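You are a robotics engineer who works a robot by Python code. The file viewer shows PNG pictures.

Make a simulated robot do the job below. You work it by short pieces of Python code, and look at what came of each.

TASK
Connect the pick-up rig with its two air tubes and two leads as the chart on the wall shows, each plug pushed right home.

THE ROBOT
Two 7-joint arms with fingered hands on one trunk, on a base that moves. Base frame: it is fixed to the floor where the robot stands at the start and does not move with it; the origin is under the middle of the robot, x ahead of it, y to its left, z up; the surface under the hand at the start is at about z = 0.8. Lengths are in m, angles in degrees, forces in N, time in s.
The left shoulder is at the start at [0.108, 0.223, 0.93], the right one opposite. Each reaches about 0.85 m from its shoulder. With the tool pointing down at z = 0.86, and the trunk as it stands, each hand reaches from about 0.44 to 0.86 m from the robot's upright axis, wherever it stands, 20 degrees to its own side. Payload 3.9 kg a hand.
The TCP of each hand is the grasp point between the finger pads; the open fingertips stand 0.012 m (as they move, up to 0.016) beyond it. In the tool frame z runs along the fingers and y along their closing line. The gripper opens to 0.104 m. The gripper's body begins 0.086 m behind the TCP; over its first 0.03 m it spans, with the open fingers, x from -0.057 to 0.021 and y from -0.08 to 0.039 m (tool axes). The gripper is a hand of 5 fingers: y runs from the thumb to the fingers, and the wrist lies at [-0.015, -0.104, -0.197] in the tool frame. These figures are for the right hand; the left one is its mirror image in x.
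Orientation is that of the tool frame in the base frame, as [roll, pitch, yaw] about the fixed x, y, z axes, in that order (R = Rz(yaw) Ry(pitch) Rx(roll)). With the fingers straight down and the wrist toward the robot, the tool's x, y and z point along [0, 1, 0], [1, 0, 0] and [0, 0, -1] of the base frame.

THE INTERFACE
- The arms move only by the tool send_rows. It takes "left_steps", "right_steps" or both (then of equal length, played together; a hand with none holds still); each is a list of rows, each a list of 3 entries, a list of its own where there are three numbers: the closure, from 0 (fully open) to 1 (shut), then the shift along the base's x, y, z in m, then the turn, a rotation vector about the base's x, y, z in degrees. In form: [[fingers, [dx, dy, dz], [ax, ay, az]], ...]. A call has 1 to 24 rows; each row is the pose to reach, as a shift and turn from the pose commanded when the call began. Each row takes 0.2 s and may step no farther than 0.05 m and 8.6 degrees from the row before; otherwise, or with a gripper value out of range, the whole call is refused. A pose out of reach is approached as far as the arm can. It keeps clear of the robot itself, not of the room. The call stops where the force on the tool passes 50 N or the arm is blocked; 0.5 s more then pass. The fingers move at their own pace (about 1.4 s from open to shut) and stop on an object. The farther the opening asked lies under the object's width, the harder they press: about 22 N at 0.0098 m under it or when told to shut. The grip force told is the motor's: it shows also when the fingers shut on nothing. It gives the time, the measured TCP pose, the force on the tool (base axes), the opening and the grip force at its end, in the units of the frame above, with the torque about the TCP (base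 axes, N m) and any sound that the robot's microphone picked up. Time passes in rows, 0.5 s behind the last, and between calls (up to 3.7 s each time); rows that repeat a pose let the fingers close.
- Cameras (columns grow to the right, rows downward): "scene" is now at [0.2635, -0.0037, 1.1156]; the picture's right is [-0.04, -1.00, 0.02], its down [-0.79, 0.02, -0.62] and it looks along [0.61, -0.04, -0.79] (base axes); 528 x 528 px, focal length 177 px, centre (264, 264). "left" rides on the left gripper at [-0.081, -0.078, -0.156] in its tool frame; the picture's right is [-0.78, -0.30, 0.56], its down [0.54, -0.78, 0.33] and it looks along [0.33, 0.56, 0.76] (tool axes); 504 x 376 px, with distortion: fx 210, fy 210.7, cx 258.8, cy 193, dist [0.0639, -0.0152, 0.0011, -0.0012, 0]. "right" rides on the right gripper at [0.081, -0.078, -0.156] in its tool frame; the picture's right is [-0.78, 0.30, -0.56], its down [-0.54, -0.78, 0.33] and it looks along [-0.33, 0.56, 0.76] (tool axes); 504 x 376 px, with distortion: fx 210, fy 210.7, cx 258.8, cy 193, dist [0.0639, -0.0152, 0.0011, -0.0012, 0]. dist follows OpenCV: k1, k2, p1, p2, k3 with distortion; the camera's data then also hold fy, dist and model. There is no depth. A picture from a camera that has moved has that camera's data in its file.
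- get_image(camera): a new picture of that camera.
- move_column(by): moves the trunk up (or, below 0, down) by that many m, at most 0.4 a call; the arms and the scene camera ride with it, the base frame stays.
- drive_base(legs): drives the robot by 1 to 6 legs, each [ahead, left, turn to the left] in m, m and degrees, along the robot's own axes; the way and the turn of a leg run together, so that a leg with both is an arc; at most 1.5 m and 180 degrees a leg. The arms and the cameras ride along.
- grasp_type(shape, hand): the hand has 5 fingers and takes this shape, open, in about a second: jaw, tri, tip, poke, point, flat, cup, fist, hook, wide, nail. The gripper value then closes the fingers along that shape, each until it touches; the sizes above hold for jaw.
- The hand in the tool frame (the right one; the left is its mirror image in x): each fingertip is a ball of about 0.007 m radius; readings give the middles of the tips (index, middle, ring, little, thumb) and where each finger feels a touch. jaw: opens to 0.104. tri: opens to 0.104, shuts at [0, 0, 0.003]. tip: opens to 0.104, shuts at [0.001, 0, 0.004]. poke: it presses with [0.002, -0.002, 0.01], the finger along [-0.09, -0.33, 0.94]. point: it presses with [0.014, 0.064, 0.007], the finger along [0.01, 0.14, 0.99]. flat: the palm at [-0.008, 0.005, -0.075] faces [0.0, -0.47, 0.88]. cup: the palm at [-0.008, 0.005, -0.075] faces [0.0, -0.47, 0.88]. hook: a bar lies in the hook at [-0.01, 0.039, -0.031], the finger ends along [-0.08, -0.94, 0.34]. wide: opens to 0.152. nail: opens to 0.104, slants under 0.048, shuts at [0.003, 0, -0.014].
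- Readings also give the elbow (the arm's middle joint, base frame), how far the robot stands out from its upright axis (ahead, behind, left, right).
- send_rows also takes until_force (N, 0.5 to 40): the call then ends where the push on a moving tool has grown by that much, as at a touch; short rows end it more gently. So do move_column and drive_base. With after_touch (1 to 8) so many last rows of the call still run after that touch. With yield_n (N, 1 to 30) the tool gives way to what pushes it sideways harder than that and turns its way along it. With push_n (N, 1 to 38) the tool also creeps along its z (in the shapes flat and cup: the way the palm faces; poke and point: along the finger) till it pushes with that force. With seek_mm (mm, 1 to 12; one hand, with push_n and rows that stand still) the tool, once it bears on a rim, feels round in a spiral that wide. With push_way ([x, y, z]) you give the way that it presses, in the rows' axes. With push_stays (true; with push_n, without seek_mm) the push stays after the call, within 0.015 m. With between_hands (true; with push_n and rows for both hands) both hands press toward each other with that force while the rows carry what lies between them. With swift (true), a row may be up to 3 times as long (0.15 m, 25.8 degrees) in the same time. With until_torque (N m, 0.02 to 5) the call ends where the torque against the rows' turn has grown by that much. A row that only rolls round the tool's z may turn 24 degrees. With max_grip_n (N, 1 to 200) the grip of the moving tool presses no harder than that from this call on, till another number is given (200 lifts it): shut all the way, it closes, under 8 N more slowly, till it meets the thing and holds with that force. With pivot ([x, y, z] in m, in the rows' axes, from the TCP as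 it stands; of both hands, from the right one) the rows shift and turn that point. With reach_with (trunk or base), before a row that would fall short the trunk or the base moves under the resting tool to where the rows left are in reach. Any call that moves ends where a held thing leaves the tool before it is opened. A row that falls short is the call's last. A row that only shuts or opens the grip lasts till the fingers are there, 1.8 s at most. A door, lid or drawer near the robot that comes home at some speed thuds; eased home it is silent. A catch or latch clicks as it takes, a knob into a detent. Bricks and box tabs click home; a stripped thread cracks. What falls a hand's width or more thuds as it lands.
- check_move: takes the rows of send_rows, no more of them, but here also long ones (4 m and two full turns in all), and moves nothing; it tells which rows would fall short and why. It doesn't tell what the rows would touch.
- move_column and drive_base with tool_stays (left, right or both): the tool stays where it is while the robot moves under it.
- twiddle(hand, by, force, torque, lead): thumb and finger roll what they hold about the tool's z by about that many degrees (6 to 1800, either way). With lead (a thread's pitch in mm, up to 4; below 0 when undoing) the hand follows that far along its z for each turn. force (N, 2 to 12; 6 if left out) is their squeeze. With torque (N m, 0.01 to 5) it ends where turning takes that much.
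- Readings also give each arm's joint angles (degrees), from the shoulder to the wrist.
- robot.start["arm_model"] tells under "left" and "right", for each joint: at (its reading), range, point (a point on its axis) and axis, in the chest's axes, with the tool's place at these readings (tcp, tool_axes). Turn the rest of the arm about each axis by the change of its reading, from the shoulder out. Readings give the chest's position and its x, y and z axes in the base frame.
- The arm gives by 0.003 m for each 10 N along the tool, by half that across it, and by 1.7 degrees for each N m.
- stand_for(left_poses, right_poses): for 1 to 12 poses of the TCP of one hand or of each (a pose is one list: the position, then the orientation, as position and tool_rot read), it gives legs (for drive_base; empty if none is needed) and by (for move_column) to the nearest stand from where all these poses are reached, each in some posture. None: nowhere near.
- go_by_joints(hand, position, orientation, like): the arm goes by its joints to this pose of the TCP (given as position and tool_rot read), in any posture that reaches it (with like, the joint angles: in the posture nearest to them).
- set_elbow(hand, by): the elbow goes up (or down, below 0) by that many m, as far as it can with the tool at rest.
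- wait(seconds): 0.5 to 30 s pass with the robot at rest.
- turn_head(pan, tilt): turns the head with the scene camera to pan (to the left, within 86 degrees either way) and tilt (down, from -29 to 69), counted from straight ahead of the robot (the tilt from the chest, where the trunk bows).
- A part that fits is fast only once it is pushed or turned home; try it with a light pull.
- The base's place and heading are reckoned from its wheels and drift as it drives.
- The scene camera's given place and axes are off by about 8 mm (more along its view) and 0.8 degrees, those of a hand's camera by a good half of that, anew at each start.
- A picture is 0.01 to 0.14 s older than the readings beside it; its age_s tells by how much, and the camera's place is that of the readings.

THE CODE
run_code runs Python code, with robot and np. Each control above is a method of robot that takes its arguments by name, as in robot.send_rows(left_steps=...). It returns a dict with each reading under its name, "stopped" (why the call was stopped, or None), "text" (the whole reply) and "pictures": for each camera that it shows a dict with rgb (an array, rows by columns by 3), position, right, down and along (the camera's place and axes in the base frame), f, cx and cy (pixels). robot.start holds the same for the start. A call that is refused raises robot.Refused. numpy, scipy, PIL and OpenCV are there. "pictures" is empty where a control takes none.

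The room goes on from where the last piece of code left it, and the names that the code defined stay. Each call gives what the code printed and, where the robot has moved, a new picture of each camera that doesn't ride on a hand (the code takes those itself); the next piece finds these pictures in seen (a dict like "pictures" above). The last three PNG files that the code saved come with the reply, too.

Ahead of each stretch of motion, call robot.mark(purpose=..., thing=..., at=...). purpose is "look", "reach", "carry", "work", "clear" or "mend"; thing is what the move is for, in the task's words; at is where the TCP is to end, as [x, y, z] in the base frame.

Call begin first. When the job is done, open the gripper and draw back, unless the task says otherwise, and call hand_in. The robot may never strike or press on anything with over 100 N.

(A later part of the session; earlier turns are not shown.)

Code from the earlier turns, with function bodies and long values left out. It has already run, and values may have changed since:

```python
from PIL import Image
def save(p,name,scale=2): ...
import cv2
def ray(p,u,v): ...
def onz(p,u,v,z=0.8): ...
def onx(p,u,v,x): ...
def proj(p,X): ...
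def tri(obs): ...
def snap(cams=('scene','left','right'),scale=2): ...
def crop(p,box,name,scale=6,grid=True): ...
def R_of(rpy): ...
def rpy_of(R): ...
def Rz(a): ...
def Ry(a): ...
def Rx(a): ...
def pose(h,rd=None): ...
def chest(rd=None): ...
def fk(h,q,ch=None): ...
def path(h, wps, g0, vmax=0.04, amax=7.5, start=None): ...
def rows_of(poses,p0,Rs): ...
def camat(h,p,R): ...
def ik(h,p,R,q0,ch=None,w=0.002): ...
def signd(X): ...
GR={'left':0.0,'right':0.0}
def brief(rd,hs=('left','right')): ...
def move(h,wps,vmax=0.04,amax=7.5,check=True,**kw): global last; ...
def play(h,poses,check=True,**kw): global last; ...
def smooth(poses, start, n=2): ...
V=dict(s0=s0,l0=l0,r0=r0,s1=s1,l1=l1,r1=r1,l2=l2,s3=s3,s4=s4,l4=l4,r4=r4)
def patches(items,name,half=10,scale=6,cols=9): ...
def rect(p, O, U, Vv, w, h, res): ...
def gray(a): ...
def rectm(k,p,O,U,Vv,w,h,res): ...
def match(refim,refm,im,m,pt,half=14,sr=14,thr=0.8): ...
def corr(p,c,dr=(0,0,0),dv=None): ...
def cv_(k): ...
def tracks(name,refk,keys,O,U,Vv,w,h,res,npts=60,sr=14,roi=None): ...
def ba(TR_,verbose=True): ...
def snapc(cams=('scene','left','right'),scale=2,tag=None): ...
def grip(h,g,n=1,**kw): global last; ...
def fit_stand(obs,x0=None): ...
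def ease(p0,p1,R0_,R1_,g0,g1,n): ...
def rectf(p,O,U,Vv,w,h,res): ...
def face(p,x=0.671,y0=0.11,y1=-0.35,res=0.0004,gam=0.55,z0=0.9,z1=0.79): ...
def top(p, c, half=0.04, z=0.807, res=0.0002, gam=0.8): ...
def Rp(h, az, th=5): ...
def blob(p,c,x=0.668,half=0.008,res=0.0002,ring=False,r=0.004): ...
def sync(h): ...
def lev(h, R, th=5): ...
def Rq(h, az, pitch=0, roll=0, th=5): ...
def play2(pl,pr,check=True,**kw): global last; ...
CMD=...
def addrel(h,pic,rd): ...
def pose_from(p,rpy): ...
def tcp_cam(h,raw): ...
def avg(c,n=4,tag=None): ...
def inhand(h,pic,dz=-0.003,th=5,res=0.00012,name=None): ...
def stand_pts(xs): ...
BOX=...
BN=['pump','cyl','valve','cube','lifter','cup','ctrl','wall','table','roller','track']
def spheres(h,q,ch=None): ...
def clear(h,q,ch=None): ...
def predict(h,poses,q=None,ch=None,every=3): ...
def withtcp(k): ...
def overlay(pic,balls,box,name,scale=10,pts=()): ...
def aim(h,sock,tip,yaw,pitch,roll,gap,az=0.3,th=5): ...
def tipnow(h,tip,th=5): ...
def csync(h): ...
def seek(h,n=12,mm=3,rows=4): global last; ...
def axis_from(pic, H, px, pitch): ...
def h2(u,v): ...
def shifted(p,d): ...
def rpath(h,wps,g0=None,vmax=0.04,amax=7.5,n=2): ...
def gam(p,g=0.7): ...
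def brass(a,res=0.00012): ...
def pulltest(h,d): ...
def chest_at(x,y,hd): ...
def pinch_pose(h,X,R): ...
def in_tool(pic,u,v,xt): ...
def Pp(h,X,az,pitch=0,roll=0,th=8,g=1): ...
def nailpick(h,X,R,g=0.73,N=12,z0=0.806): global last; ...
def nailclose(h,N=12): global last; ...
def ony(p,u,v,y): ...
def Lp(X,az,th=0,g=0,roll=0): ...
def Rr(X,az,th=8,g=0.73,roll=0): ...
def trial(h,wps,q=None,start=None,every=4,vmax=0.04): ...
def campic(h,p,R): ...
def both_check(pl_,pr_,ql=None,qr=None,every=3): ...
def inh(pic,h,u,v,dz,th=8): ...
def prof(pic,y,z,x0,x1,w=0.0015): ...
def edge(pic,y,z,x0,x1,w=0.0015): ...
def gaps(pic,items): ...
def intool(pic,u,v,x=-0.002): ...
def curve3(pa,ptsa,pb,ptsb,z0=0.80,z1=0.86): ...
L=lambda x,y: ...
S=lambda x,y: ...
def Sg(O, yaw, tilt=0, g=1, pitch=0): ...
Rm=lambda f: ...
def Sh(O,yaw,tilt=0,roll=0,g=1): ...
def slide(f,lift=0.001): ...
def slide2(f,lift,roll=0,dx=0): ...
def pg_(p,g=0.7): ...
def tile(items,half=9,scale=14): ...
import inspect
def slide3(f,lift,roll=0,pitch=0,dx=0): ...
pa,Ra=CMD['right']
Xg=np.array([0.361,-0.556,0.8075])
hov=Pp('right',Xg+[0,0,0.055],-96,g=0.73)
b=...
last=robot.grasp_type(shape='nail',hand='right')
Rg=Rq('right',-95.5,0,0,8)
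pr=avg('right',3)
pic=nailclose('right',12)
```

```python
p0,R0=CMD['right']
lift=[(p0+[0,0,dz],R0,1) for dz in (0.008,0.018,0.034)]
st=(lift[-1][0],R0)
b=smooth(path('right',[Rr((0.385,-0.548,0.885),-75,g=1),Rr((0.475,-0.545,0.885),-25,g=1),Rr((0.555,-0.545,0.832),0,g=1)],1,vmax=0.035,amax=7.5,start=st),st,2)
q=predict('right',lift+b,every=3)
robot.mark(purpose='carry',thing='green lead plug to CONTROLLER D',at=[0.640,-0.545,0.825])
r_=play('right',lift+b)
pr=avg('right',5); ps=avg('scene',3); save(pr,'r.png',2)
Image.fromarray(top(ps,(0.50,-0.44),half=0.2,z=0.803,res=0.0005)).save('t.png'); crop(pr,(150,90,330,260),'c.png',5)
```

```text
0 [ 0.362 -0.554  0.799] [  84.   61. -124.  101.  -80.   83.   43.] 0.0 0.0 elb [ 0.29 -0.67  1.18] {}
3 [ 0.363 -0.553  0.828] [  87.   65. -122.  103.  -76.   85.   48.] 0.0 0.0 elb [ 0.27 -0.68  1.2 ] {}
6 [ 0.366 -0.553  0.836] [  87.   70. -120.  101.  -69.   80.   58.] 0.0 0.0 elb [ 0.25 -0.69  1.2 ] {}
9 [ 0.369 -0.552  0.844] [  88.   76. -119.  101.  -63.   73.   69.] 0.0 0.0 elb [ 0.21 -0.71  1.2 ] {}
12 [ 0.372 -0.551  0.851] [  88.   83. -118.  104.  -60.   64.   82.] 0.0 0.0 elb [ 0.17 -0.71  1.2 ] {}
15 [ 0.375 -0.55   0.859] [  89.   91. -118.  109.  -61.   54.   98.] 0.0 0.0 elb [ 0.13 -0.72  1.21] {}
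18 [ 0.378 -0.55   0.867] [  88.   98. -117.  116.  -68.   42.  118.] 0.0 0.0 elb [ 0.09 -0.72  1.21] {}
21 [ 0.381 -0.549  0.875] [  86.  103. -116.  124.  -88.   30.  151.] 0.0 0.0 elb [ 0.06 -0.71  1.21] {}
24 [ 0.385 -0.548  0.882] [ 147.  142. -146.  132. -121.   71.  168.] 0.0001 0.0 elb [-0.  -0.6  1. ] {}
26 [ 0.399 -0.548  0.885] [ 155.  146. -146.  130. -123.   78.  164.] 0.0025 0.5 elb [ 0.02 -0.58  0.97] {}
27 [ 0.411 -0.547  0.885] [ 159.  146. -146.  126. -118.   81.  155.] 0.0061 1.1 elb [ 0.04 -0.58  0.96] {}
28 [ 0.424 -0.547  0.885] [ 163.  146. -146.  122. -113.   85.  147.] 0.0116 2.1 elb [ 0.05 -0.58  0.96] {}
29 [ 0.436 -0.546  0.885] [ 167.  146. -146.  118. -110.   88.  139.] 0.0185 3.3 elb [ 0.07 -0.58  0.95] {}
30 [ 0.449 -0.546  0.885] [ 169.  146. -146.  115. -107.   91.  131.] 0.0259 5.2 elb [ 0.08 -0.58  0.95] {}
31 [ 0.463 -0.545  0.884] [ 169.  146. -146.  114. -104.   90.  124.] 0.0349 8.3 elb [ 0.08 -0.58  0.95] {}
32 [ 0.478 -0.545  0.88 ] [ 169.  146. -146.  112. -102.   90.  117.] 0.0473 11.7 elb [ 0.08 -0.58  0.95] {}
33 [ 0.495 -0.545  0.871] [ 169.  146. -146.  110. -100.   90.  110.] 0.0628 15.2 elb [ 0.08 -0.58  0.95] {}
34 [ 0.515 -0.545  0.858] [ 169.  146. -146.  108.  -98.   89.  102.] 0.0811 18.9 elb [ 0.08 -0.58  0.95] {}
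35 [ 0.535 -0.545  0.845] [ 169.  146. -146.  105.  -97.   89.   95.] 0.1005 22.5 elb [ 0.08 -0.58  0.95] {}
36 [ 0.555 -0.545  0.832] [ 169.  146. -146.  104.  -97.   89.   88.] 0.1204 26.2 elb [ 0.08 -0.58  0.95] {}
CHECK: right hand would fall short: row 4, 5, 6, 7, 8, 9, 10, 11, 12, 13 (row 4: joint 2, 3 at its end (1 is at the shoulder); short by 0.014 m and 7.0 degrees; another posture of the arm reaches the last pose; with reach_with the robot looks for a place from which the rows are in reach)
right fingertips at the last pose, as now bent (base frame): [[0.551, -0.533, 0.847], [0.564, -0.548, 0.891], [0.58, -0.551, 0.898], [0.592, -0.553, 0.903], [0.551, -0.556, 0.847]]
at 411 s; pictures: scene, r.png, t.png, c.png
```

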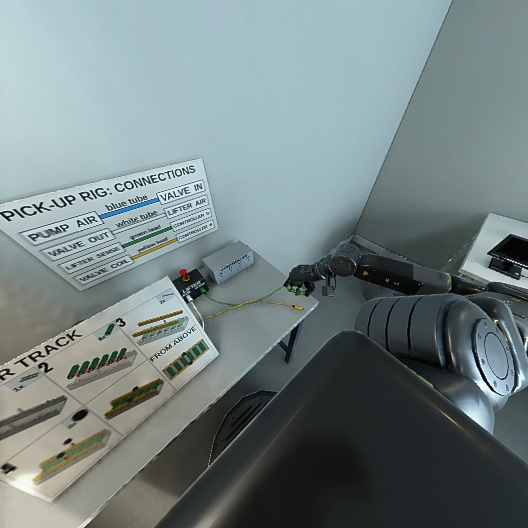

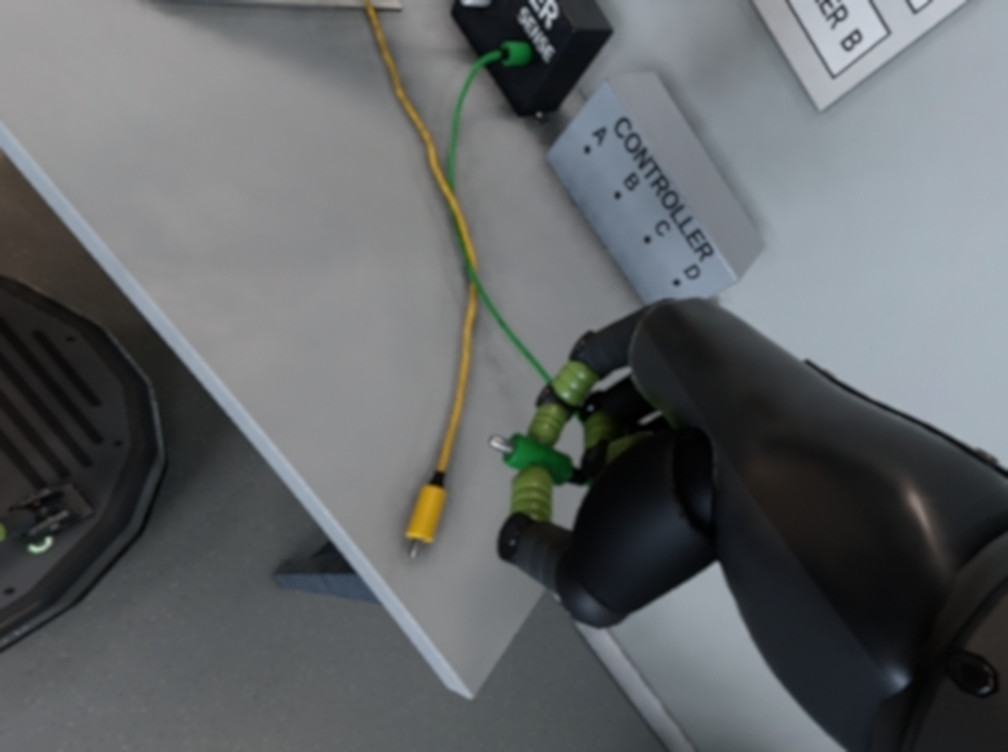

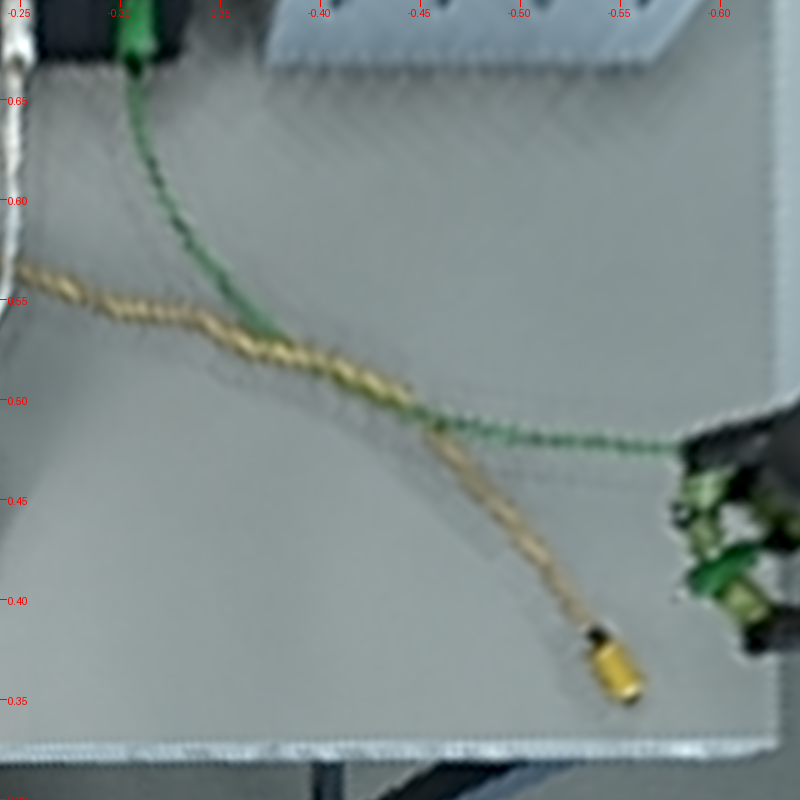

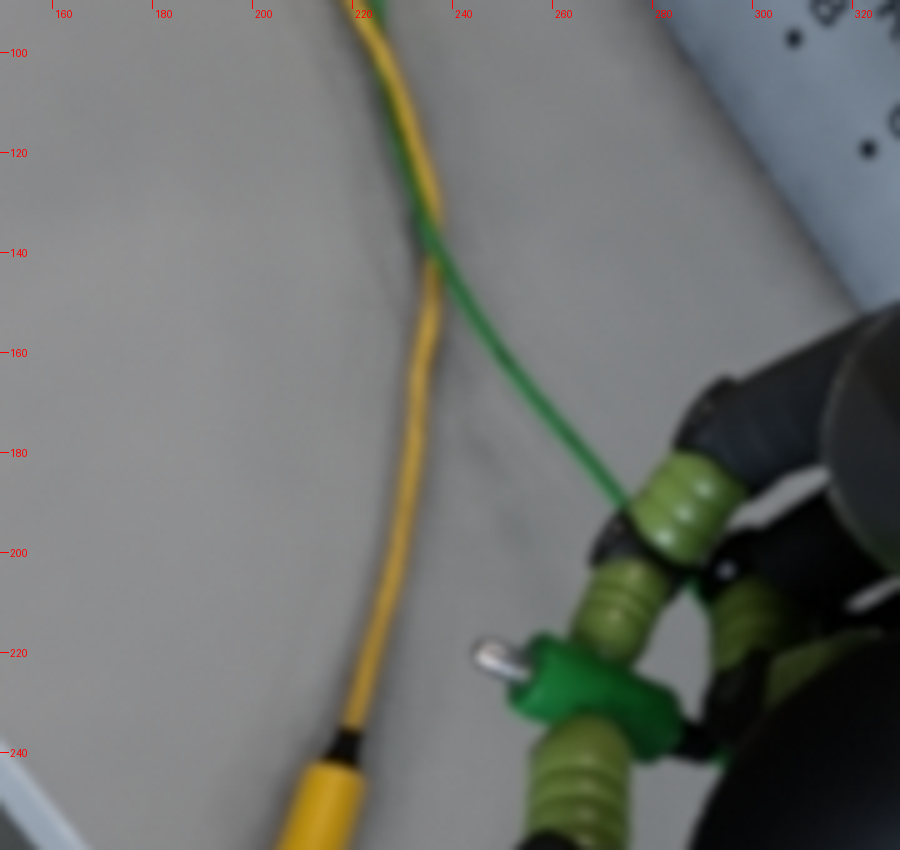

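```python
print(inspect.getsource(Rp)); brief(last,('right',)); print(CMD['right'])
import types
fn={k:v for k,v in globals().items() if isinstance(v,types.FunctionType)}
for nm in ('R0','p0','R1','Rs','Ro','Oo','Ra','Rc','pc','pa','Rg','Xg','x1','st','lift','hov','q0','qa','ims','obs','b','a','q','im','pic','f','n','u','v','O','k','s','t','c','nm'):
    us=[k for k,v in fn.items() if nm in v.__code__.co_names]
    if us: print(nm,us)
```

```text
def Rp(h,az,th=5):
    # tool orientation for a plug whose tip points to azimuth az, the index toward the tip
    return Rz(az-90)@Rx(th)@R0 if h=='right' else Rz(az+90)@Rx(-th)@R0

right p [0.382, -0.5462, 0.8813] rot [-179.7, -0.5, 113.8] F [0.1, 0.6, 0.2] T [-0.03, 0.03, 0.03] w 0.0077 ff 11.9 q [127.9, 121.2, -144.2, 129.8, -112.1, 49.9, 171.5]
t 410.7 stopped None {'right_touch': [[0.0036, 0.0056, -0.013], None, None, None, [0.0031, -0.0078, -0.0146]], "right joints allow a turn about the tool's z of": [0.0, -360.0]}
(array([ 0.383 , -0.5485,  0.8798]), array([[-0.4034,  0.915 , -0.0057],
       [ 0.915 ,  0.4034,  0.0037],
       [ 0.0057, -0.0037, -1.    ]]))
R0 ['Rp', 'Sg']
at 411 s; pictures: none, as the robot has not moved
```

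```python
R0=np.array([[0,1,0],[1,0,0],[0,0,-1]],float)
print(np.abs(Rq('right',-95.5,0,0,8)-Rg).max())
st=CMD['right']
wps=[Rr((0.385,-0.546,0.880),-180,4,g=1),Rr((0.40,-0.543,0.880),-115,8,g=1),Rr((0.47,-0.543,0.875),-45,8,g=1),Rr((0.555,-0.545,0.832),0,8,g=1)]
b=smooth(path('right',wps,1,vmax=0.035,amax=8.4,start=st),st,2); print(len(b))
q=predict('right',b,every=2)
print(robot.check_move(right_steps=rows_of(b[:24],*CMD['right']))['text'])
```

```text
0.0
31
0 [ 0.383 -0.548  0.88 ] [ 129.  118. -145.  126. -102.   50.  159.] 0.0 0.0 elb [ 0.01 -0.68  1.11] {}
2 [ 0.384 -0.548  0.88 ] [ 130.  111. -146.  119.  -85.   53.  136.] 0.0 0.0 elb [ 0.04 -0.7   1.13] {}
4 [ 0.384 -0.547  0.88 ] [ 125.  100. -146.  113.  -69.   53.  115.] 0.0 0.0 elb [ 0.08 -0.71  1.18] {}
6 [ 0.385 -0.546  0.88 ] [ 121.   90. -146.  107.  -57.   57.   97.] 0.0 0.0 elb [ 0.13 -0.72  1.21] {}
8 [ 0.387 -0.546  0.88 ] [ 117.   80. -146.  103.  -50.   63.   82.] 0.0 0.0 elb [ 0.18 -0.71  1.23] {}
10 [ 0.391 -0.545  0.88 ] [ 113.   72. -145.   99.  -49.   69.   71.] 0.0 0.0 elb [ 0.22 -0.7   1.24] {}
12 [ 0.394 -0.544  0.88 ] [ 110.   65. -143.   97.  -50.   74.   61.] 0.0 0.0 elb [ 0.26 -0.69  1.25] {}
14 [ 0.398 -0.543  0.88 ] [ 109.   59. -143.   97.  -54.   79.   53.] 0.0 0.0 elb [ 0.29 -0.67  1.26] {}
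16 [ 0.408 -0.543  0.879] [ 108.   54. -142.   97.  -58.   82.   44.] 0.0 0.0 elb [ 0.31 -0.65  1.26] {}
18 [ 0.423 -0.543  0.878] [ 107.   49. -142.   97.  -64.   84.   36.] 0.0 0.0 elb [ 0.33 -0.63  1.26] {}
20 [ 0.439 -0.543  0.877] [ 107.   45. -143.   98.  -70.   85.   27.] 0.0 0.0 elb [ 0.35 -0.62  1.27] {}
22 [ 0.454 -0.543  0.876] [ 107.   42. -143.  100.  -78.   85.   19.] 0.0 0.0 elb [ 0.36 -0.61  1.27] {}
24 [ 0.472 -0.543  0.873] [ 108.   40. -145.  102.  -86.   83.   11.] 0.0 0.0 elb [ 0.37 -0.6   1.28] {}
26 [ 0.498 -0.544  0.861] [ 107.   38. -146.  102.  -94.   80.    2.] 0.0 0.0 elb [ 0.38 -0.59  1.27] {}
28 [ 0.527 -0.544  0.846] [ 105.   37. -146.  101. -104.   76.   -7.] 0.0 0.0 elb [ 0.38 -0.58  1.27] {}
30 [ 0.555 -0.545  0.832] [ 103.   38. -146.   99. -114.   71.  -17.] 0.0 0.0 elb [ 0.38 -0.59  1.25] {}
right hand would fall short: row 23, 24 (row 23: joint 3, 7 at its end (1 is at the shoulder); short by 0.005 m and 181.0 degrees; another posture of the arm reaches the last pose; with reach_with the robot looks for a place from which the rows are in reach)
right fingertips at the last pose, as now bent (base frame): [[0.456, -0.55, 0.89], [0.454, -0.526, 0.933], [0.445, -0.512, 0.937], [0.438, -0.501, 0.941], [0.473, -0.534, 0.891]]
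at 411 s; pictures: scene
```

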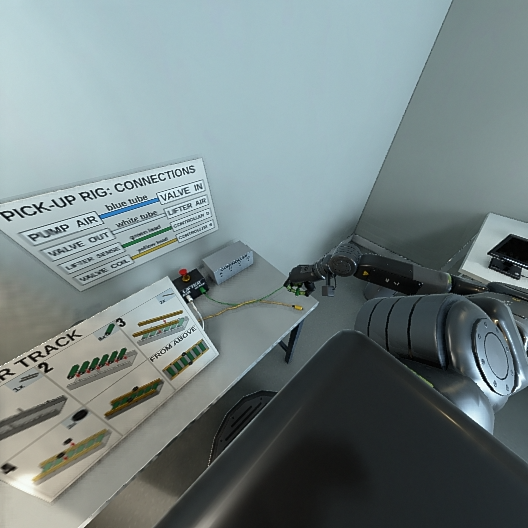

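```python
robot.mark(purpose='mend',thing='green lead plug, turn the hand back the right way',at=[0.40,-0.543,0.880])
r_=play('right',b[:15])
if r_ is not None and not r_['stopped']:
    robot.mark(purpose='carry',thing='green lead plug to CONTROLLER D',at=[0.640,-0.545,0.825])
    r_=play('right',b[15:])
pr=avg('right',5); ps=avg('scene',3); save(pr,'r.png',2)
Image.fromarray(top(ps,(0.50,-0.44),half=0.2,z=0.803,res=0.0005)).save('t.png'); crop(pr,(150,90,330,260),'c.png',5)
```

```text
right p [0.3983, -0.5427, 0.8803] rot [-179.6, -7.6, -123.0] F [0.3, -0.7, 0.3] T [0.0, 0.0, -0.03] w 0.0076 ff 12.0 q [96.9, 66.1, -123.1, 98.9, -62.3, 86.8, 58.8]
t 414.8 stopped None {'right_touch': [[0.0047, 0.0054, -0.014], None, None, None, [0.0042, -0.0081, -0.0149]], "right joints allow a turn about the tool's z of": [110.0, -240.0]}
right p [0.5556, -0.5432, 0.834] rot [179.9, -8.4, 0.1] F [-0.8, 0.1, -0.5] T [-0.01, 0.01, -0.02] w 0.0076 ff 12.0 q [90.4, 47.6, -126.1, 100.6, -124.7, 83.3, -22.7]
t 418.8 stopped None {'right_touch': [[0.0039, 0.0052, -0.0135], None, None, None, [0.0037, -0.008, -0.0137]], "right joints allow a turn about the tool's z of": [230.0, -60.0]}
at 419 s; pictures: scene, r.png, t.png, c.png
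```

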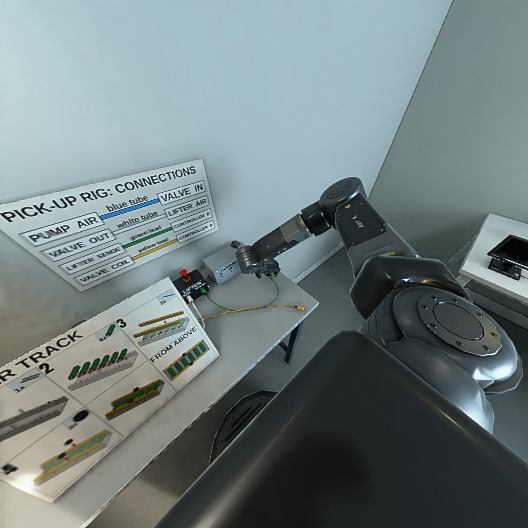

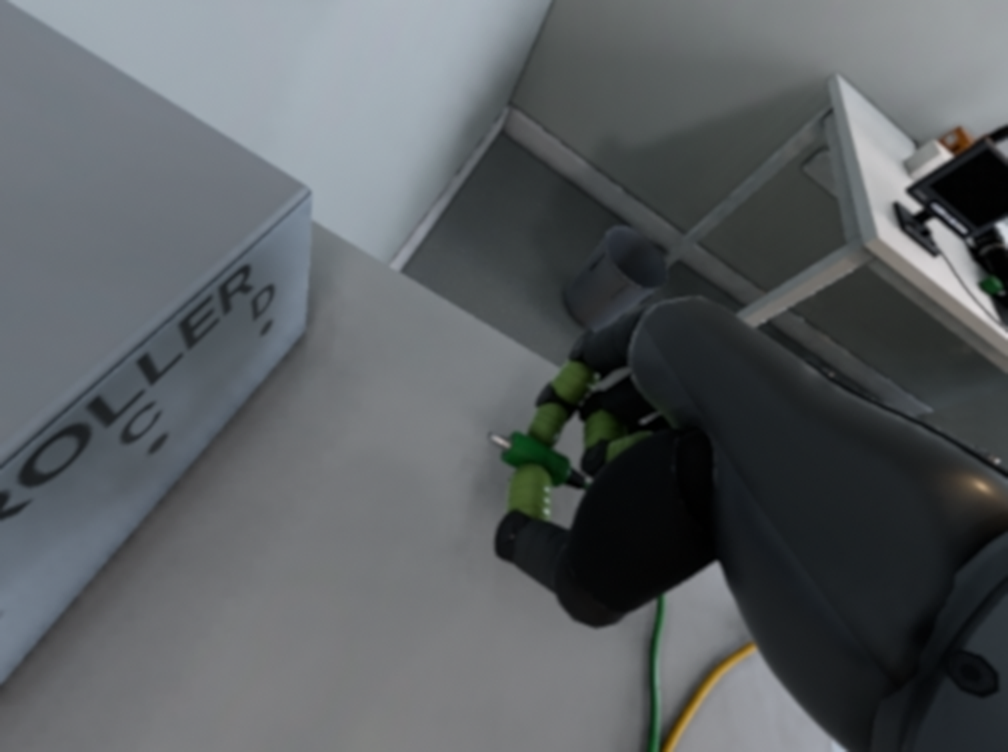

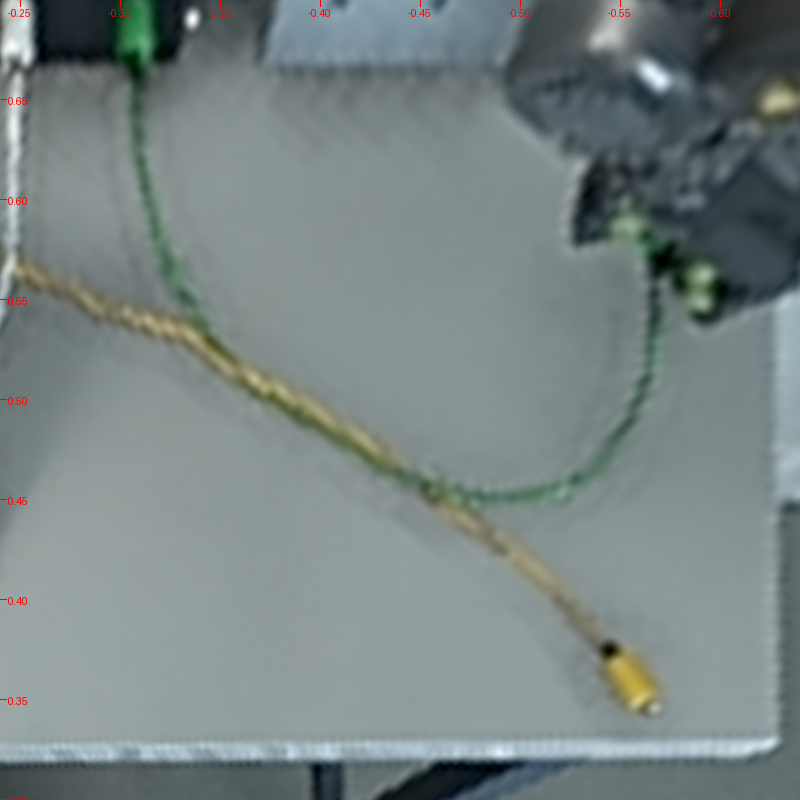

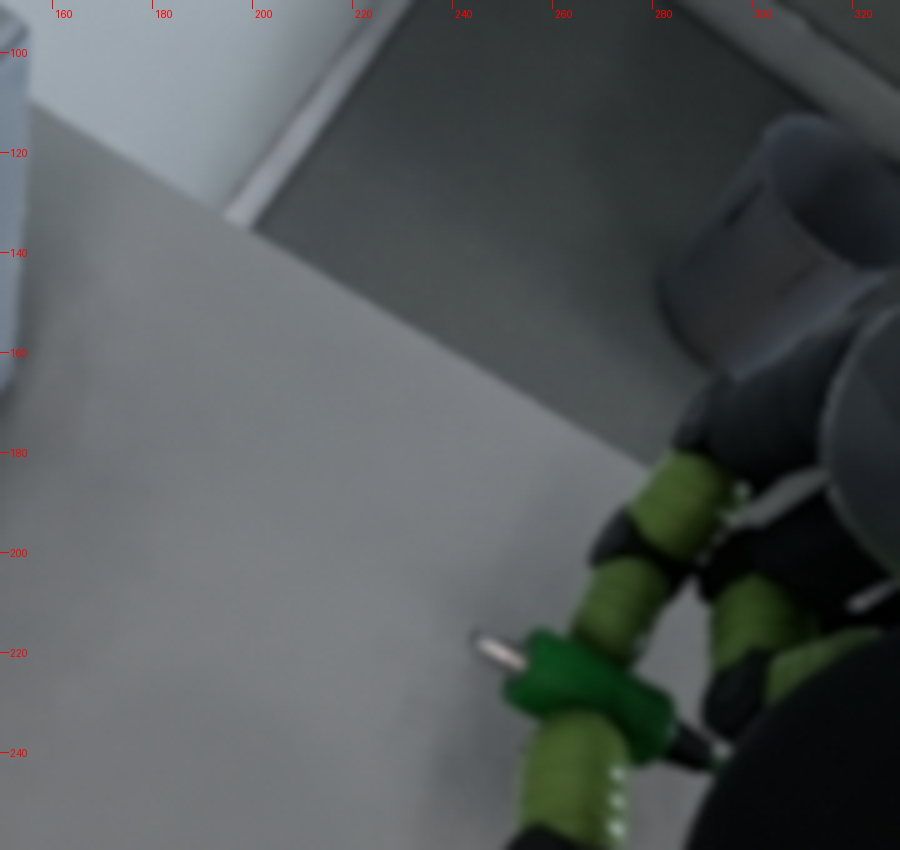

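```python
pr=avg('right',8,tag='D0')
print(list(V.keys())[-30:])
crop(pr,(60,140,160,235),'c.png',9)
for nm,y in(('D',-0.543),('C',-0.495)):
    X,mx=blob(pr,(y,0.84),x=0.671,r=0.0028); uv=proj(pr,X)[0]; print(nm,X,mx,uv,onz(pr,*uv,0.84))
im,_=inhand('right',pr,dz=0.0148,th=8,res=0.00008,name='t.png')
crop(pr,(236,200,300,250),'c2.png',14)
print(pr['tcp'][0],rpy_of(pr['tcp'][1]),pr['position'])
```

```text
['l4', 'r4', 'l5', 'r5', 'l6', 's6', 'r7', 'r8', 'r9', 'r10', 'l10', 's10', 'l11', 'l12', 'l13', 's13', 'l14', 'l15', 'l16', 's16', 'r17', 'l17', 'r18', 'l18', 'r19', 'l19', 'r20', 'l20', 's20', 'rD0']
D [ 0.671  -0.5432  0.8348] 0.6729081273078918 [132.5651 163.4767] [ 0.6692 -0.5407  0.84  ]
C [ 0.671  -0.4936  0.8336] 0.6805567145347595 [ 78.4063 221.5353] [ 0.6688 -0.4925  0.84  ]
[ 0.5571 -0.5434  0.8336] [179.8943  -8.403    0.1775] [ 0.6157 -0.4664  0.9936]
at 419 s; pictures: c.png, t.png, c2.png
```

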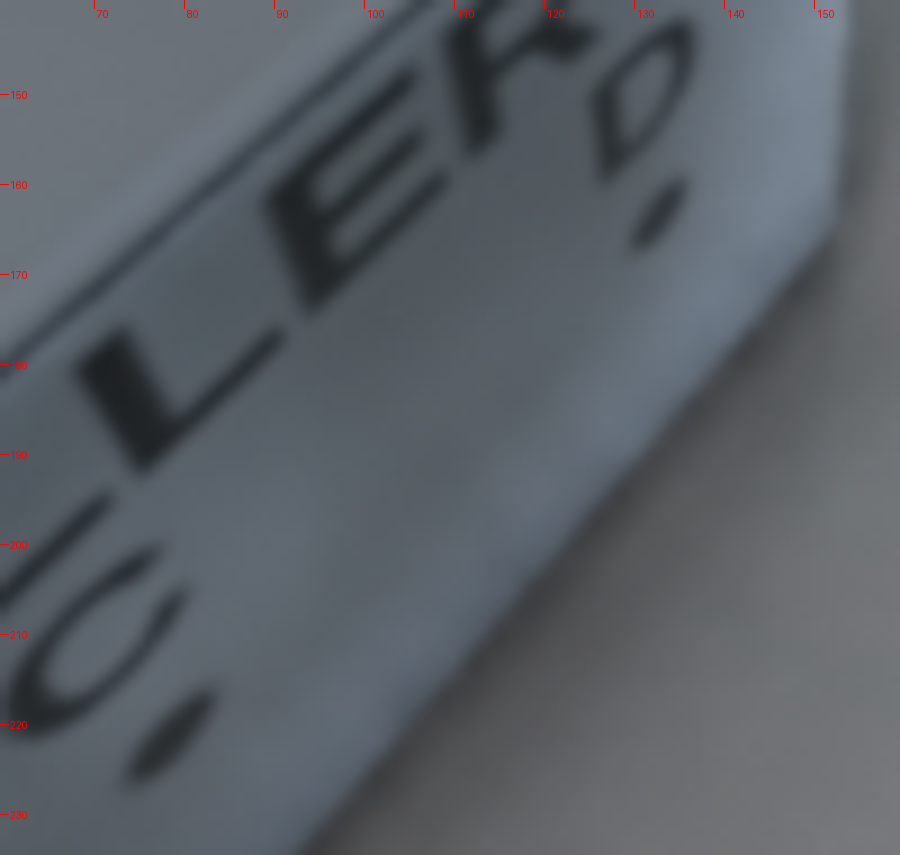

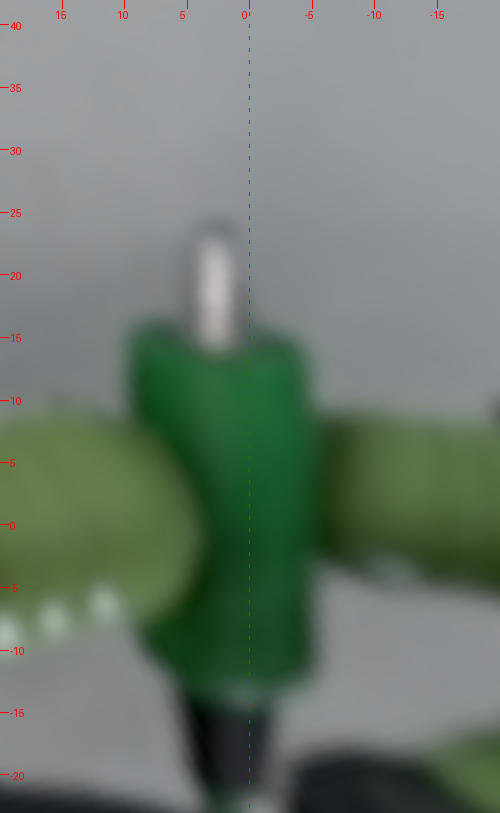

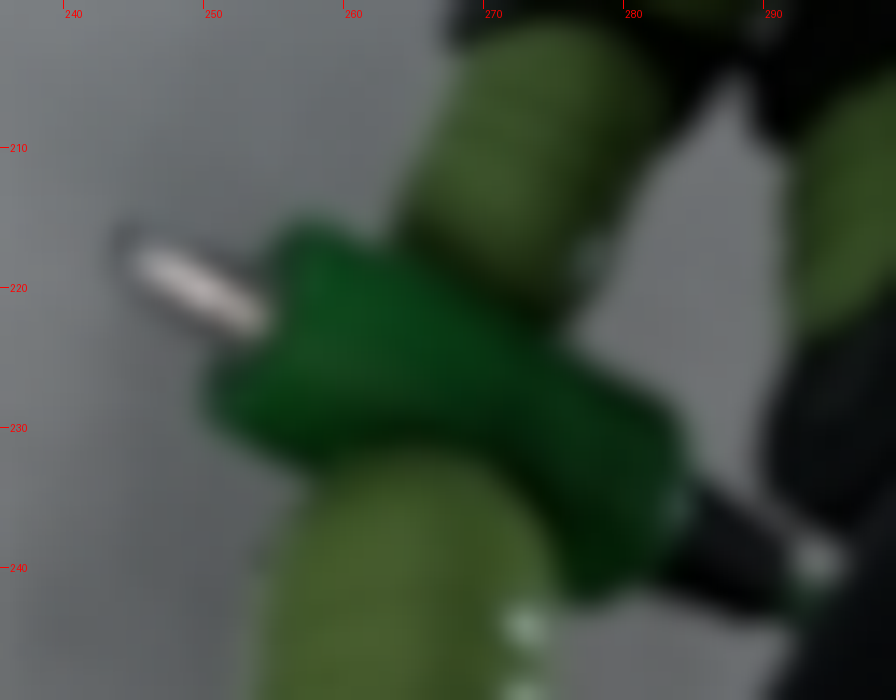

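```python
SD=np.array([0.6692,-0.5407,0.840])
tipG=inh(pr,'right',243.6,216.9,0.0145); print(tipG)
pG,RG=aim('right',SD,tipG,1.5,0,0,0.012,th=8); print(pG,rpy_of(RG))
off=pr['tcp'][0]-CMD['right'][0]; print('meas-cmd',off, last['right_position'])
seg=ease(CMD['right'][0],pG,CMD['right'][1],RG,1,1,4)
q=predict('right',seg+[(pG+[0.022,0,0],RG,1)],every=1)
r_=play('right',seg)
pr2=avg('right',6,tag='D1'); print(pr2['tcp'][0]-CMD['right'][0])
Image.fromarray(top(pr2,(0.66,-0.5407),half=0.03,z=0.84,res=0.00008)).save('t.png'); save(pr2,'r.png',2)
tp=pr2['tcp'][0]+lev('right',pr2['tcp'][1],8)@tipG; print('tip',tp)
```

```text
[0.0242 0.0027 0.0145]
[ 0.6329 -0.543   0.8255] [180.   -8.   -1.2]
meas-cmd [0.0021 0.0016 0.0016] [0.5556, -0.5432, 0.834]
0 [ 0.569 -0.545  0.831] [  90.   46. -125.   96. -123.   82.  -25.] 0.0 0.0 elb [ 0.36 -0.62  1.2 ] {}
1 [ 0.594 -0.544  0.829] [  89.   43. -124.   90. -121.   81.  -28.] 0.0 0.0 elb [ 0.37 -0.6   1.2 ] {}
2 [ 0.619 -0.543  0.827] [  88.   39. -123.   83. -119.   79.  -31.] 0.0 0.0 elb [ 0.38 -0.59  1.19] {'ctrl': (0.037, 'hand')}
3 [ 0.633 -0.543  0.826] [  87.   37. -123.   79. -118.   79.  -33.] 0.0 0.0 elb [ 0.39 -0.58  1.19] {'ctrl': (0.023, 'hand')}
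4 [ 0.655 -0.543  0.826] [  86.   35. -122.   72. -117.   77.  -37.] 0.0 0.0 elb [ 0.4  -0.57  1.19] {'ctrl': (0.001, 'hand')}
right p [0.633, -0.5423, 0.8253] rot [179.8, -8.1, -1.2] F [-0.3, -1.2, -0.1] T [-0.02, 0.0, -0.01] w 0.0076 ff 12.6 q [86.8, 37.7, -122.2, 79.8, -119.1, 79.3, -32.3]
t 420.2 stopped None {'right_touch': [[0.0047, 0.0067, -0.0142], None, None, None, [0.004, -0.0077, -0.0142]], "right joints allow a turn about the tool's z of": [230.0, -130.0]}
[0.0008 0.0007 0.0001]
tip [ 0.658  -0.5399  0.8401]
at 420 s; pictures: scene, t.png, r.png
```

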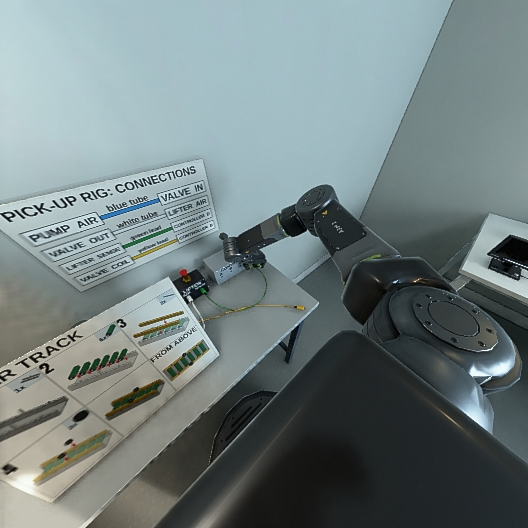

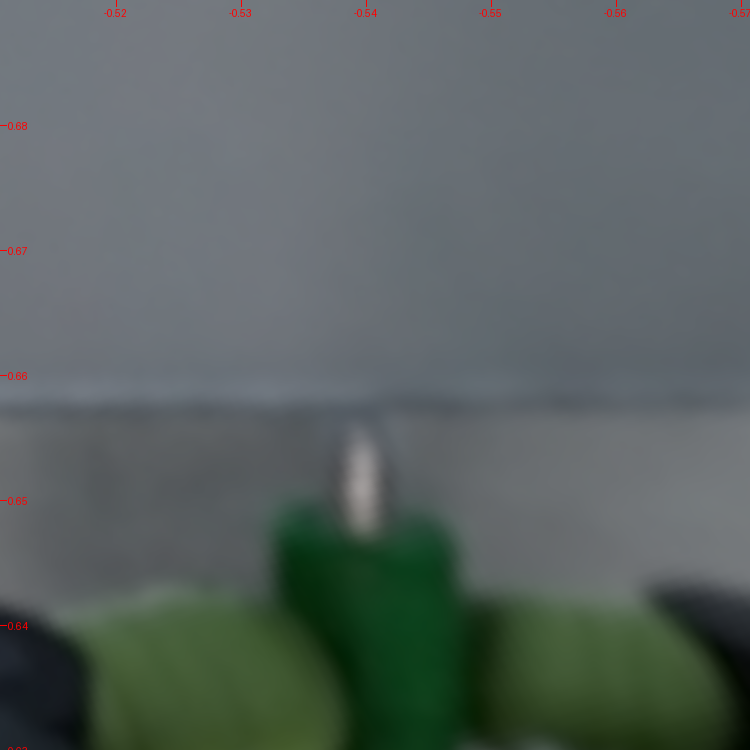

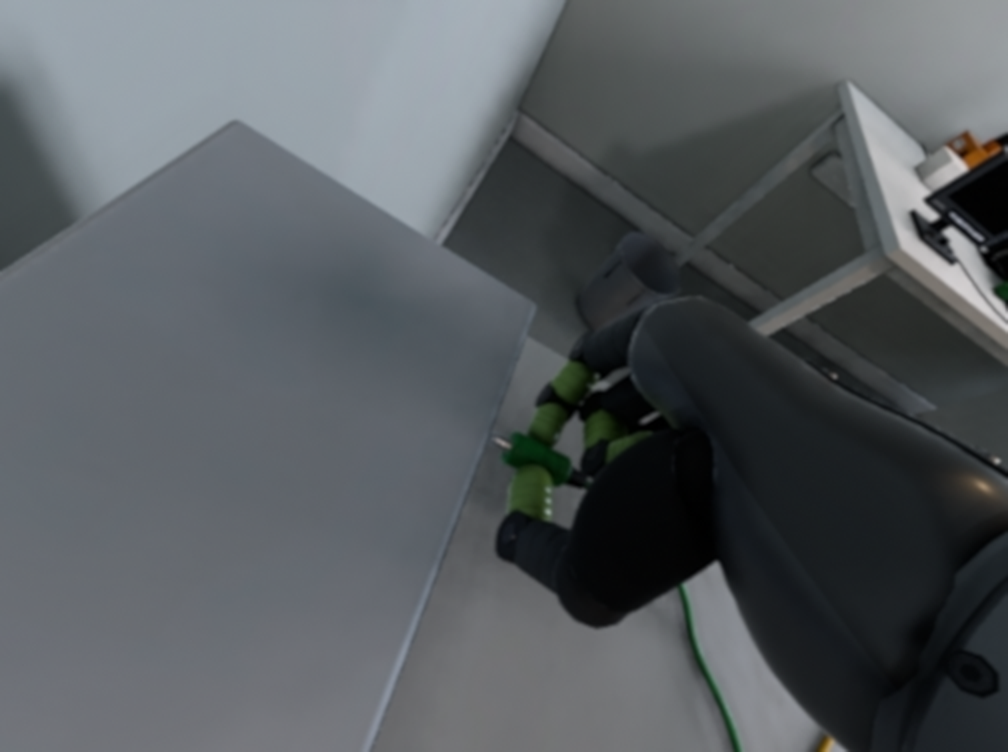

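```python
crop(pr,(145,85,165,105),'/tmp/a.png',20); crop(pr2,(258,142,278,162),'/tmp/b.png',20)
Image.fromarray(np.hstack([np.array(Image.open('/tmp/a.png')),np.array(Image.open('/tmp/b.png'))])).save('c.png')
print(onz(pr,155.2,95.0,0.886),onz(pr2,267.8,152.3,0.886))
```

```text
[ 0.6695 -0.5655  0.886 ] [ 0.67   -0.5675  0.886 ]
at 420 s; pictures: a.png, b.png, c.png
```

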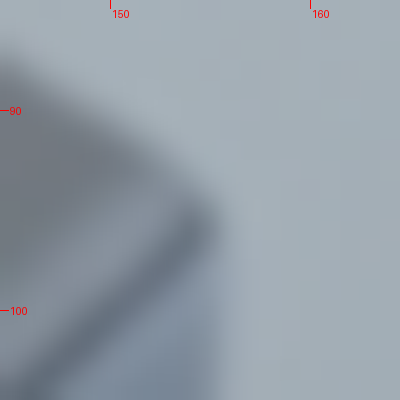

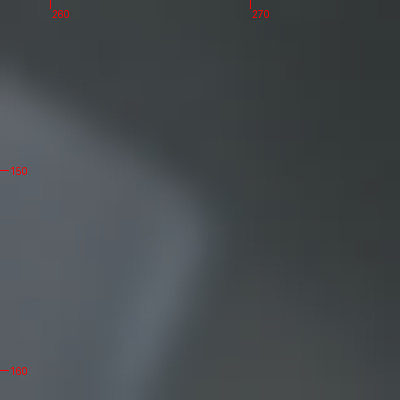

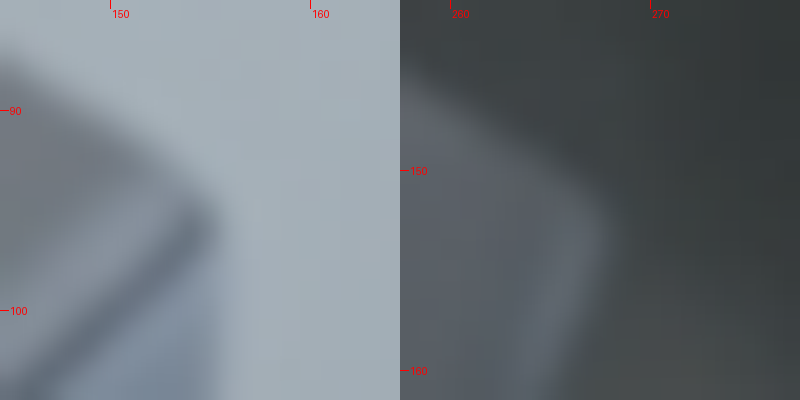

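```python
def yedge(pic,x0,x1,y0,y1,z):
    res=0.0001
    a=rectf(pic,[x1,y0,z],[0,-1,0],[-1,0,0],y0-y1,x1-x0,res).mean(2).mean(0)
    g=np.abs(np.gradient(cv2.GaussianBlur(a[None,:].astype(np.float32),(0,0),3)[0])); i=g.argmax()
    lo,hi=max(0,i-8),i+9; w=g[lo:hi]; return y0-res*(w*np.arange(lo,lo+len(w))).sum()/w.sum()
for x in (0.673,0.683,0.695,0.71,0.73):
    print(x,[round(yedge(pp,x,x+0.006,-0.560,-0.575,0.886),4) for pp in (pr,pr2)])
print(pr['position'],pr2['position'])
Image.fromarray(np.hstack([top(pp,(0.69,-0.555),half=0.03,z=0.886,res=0.0001) for pp in (pr,pr2)])).save('t.png')
```

```text
0.673 [np.float64(-0.5662), np.float64(-0.568)]
0.683 [np.float64(-0.5661), np.float64(-0.568)]
0.695 [np.float64(-0.566), np.float64(-0.5679)]
0.71 [np.float64(-0.5659), np.float64(-0.5672)]
0.73 [np.float64(-0.5657), np.float64(-0.5671)]
[ 0.6157 -0.4664  0.9936] [ 0.6946 -0.4659  0.985 ]
at 420 s; pictures: t.png
```

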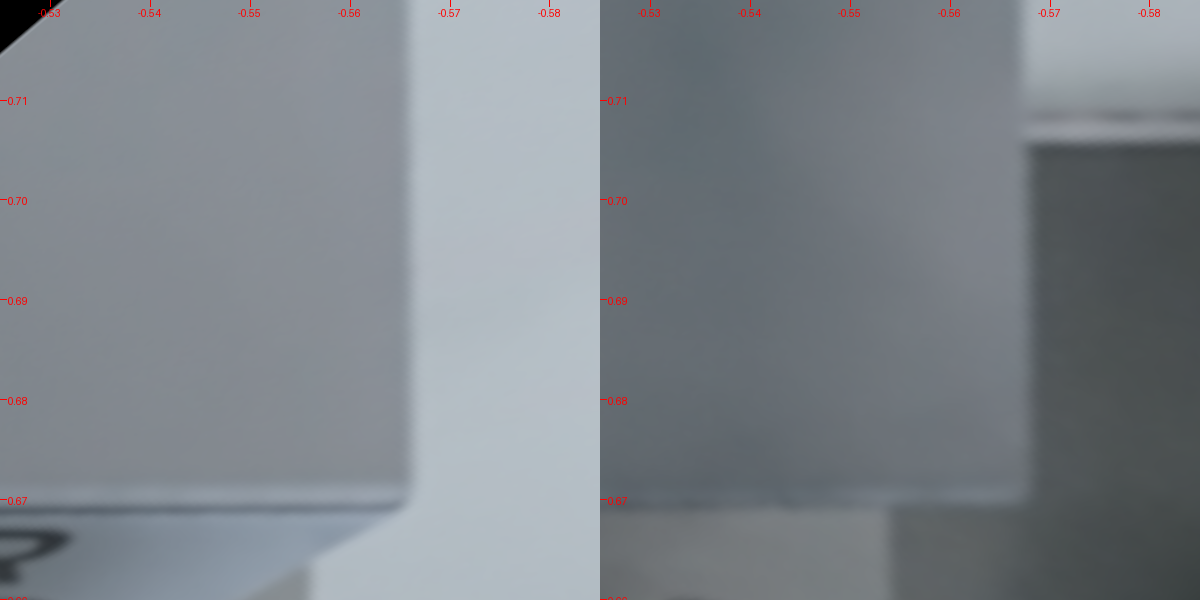

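```python
robot.mark(purpose='work',thing='green lead plug into CONTROLLER D',at=[0.654,-0.5445,0.826])
pc_,Rc_=CMD['right']; tip0=pc_+lev('right',Rc_,8)@tipG
Dp=Ry(-2.5); Rn=Dp@Rc_; pn=tip0+Dp@(pc_-tip0)+[0,-0.00165,0.0005]
rows=[((pc_+pn)/2+[0.002,0,0],Ry(-1.25)@Rc_,1)]+[(pn+[d,0,0],Rn,1) for d in (0.005,0.008,0.011,0.014,0.017,0.020)]
r_=play('right',rows,until_force=5)
pr3=avg('right',4); tp=pr3['tcp'][0]+lev('right',pr3['tcp'][1],8)@tipG; print('tip',tp)
Image.fromarray(top(pr3,(0.66,-0.5407),half=0.03,z=0.84,res=0.00008)).save('t.png')
```

```text
right p [0.6489, -0.5455, 0.8258] rot [179.8, -10.8, -1.2] F [-2.1, -0.4, 1.3] T [0.01, -0.02, 0.03] w 0.0065 ff 11.7 q [86.2, 37.1, -121.8, 77.5, -120.6, 77.3, -31.7]
t 422.4 stopped stopped in row 7 (right hand): the force on the tool changed by as much as was asked; the commanded pose now lies on the row's line, as far along as the tool got {'right_touch': [[0.0033, 0.0052, -0.0131], None, None, None, [0.0029, -0.0077, -0.0145]], "right joints allow a turn about the tool's z of": [90.0, -140.0], 'stopped in row 7 (right hand)': "the force on the tool changed by as much as was asked; the commanded pose now lies on the row's line, as far along as the tool got"}
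tip [ 0.6741 -0.5421  0.8405]
at 422 s; pictures: scene, t.png
```

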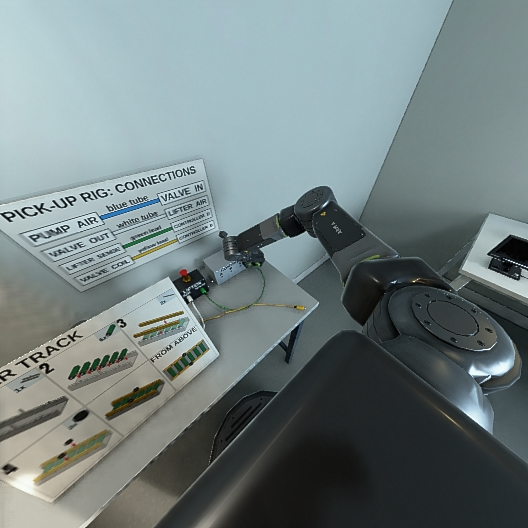

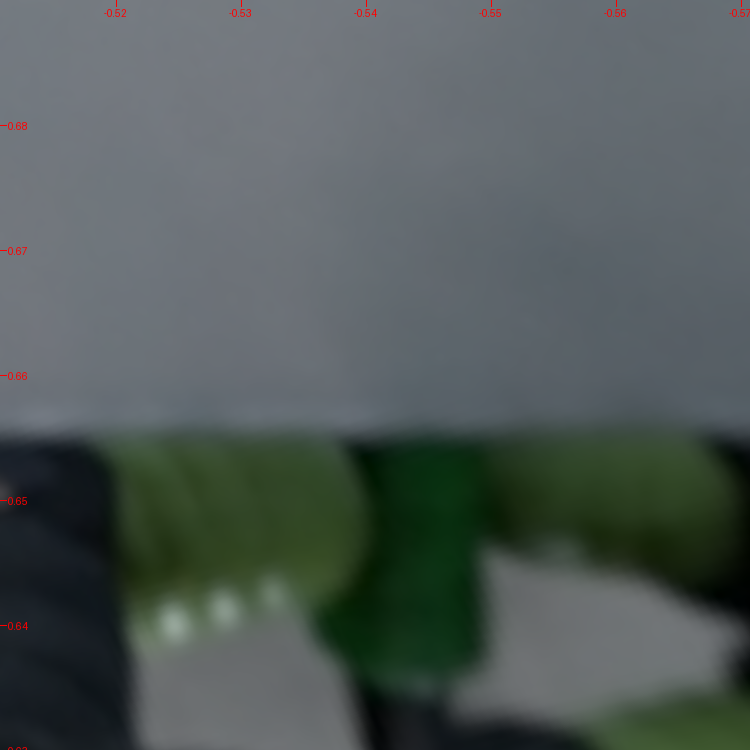

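```python
pc_,Rc_=CMD['right']; print(pc_)
r_=play('right',[(pc_+[d,0,0],Rc_,1) for d in (0.002,0.006,0.010,0.013,0.016,0.0185)],check=False,until_force=25,max_grip_n=200)
pr3=avg('right',4); print(pr3['tcp'][0],CMD['right'][0])
Image.fromarray(top(pr3,(0.66,-0.5407),half=0.03,z=0.84,res=0.00008)).save('t.png')
```

```text
[ 0.6489 -0.5455  0.8258]
right p [0.6556, -0.5456, 0.8259] rot [179.8, -10.4, -1.4] F [-21.5, 0.0, 1.9] T [0.03, -0.32, -0.02] w 0.0059 ff 22.4 q [85.4, 35.4, -121.3, 73.5, -119.4, 76.7, -33.9]
t 424.0 stopped None {'right_touch': [[0.0029, 0.0063, -0.0127], None, None, None, [-0.0004, -0.007, -0.0148]], "right joints allow a turn about the tool's z of": [60.0, -140.0]}
[ 0.6565 -0.5466  0.8253] [ 0.6674 -0.5455  0.8258]
at 424 s; pictures: scene, t.png
```

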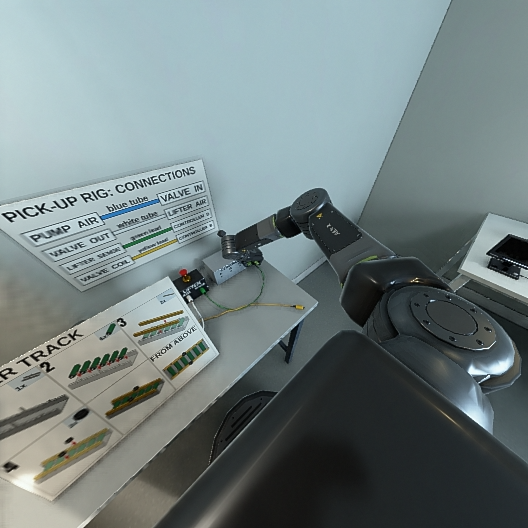

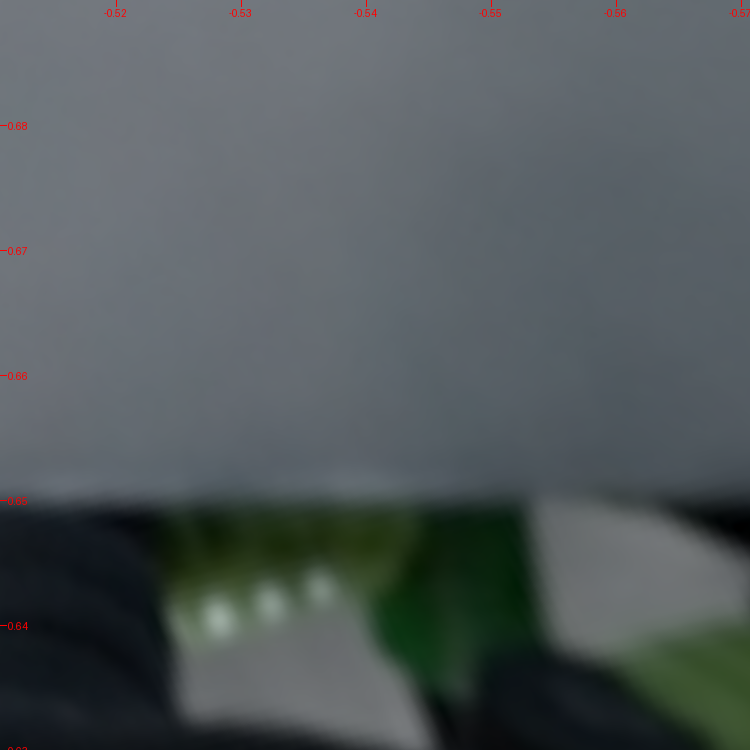

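```python
pr3=avg('right',8); ps=avg('scene',8)
im,_=inhand('right',pr3,dz=0.0145,th=8,res=0.00008,name='t.png')
crop(pr3,(236,200,300,250),'c2.png',14); crop(ps,(225,235,285,285),'c.png',14)
print(last['right_fingertips'])
```

```text
[[0.0041, 0.0092, -0.0127], [-0.0087, -0.0031, -0.0587], [-0.0248, -0.0042, -0.0653], [-0.0368, -0.0058, -0.071], [-0.0019, -0.0113, -0.0173]]
at 424 s; pictures: t.png, c2.png, c.png
```

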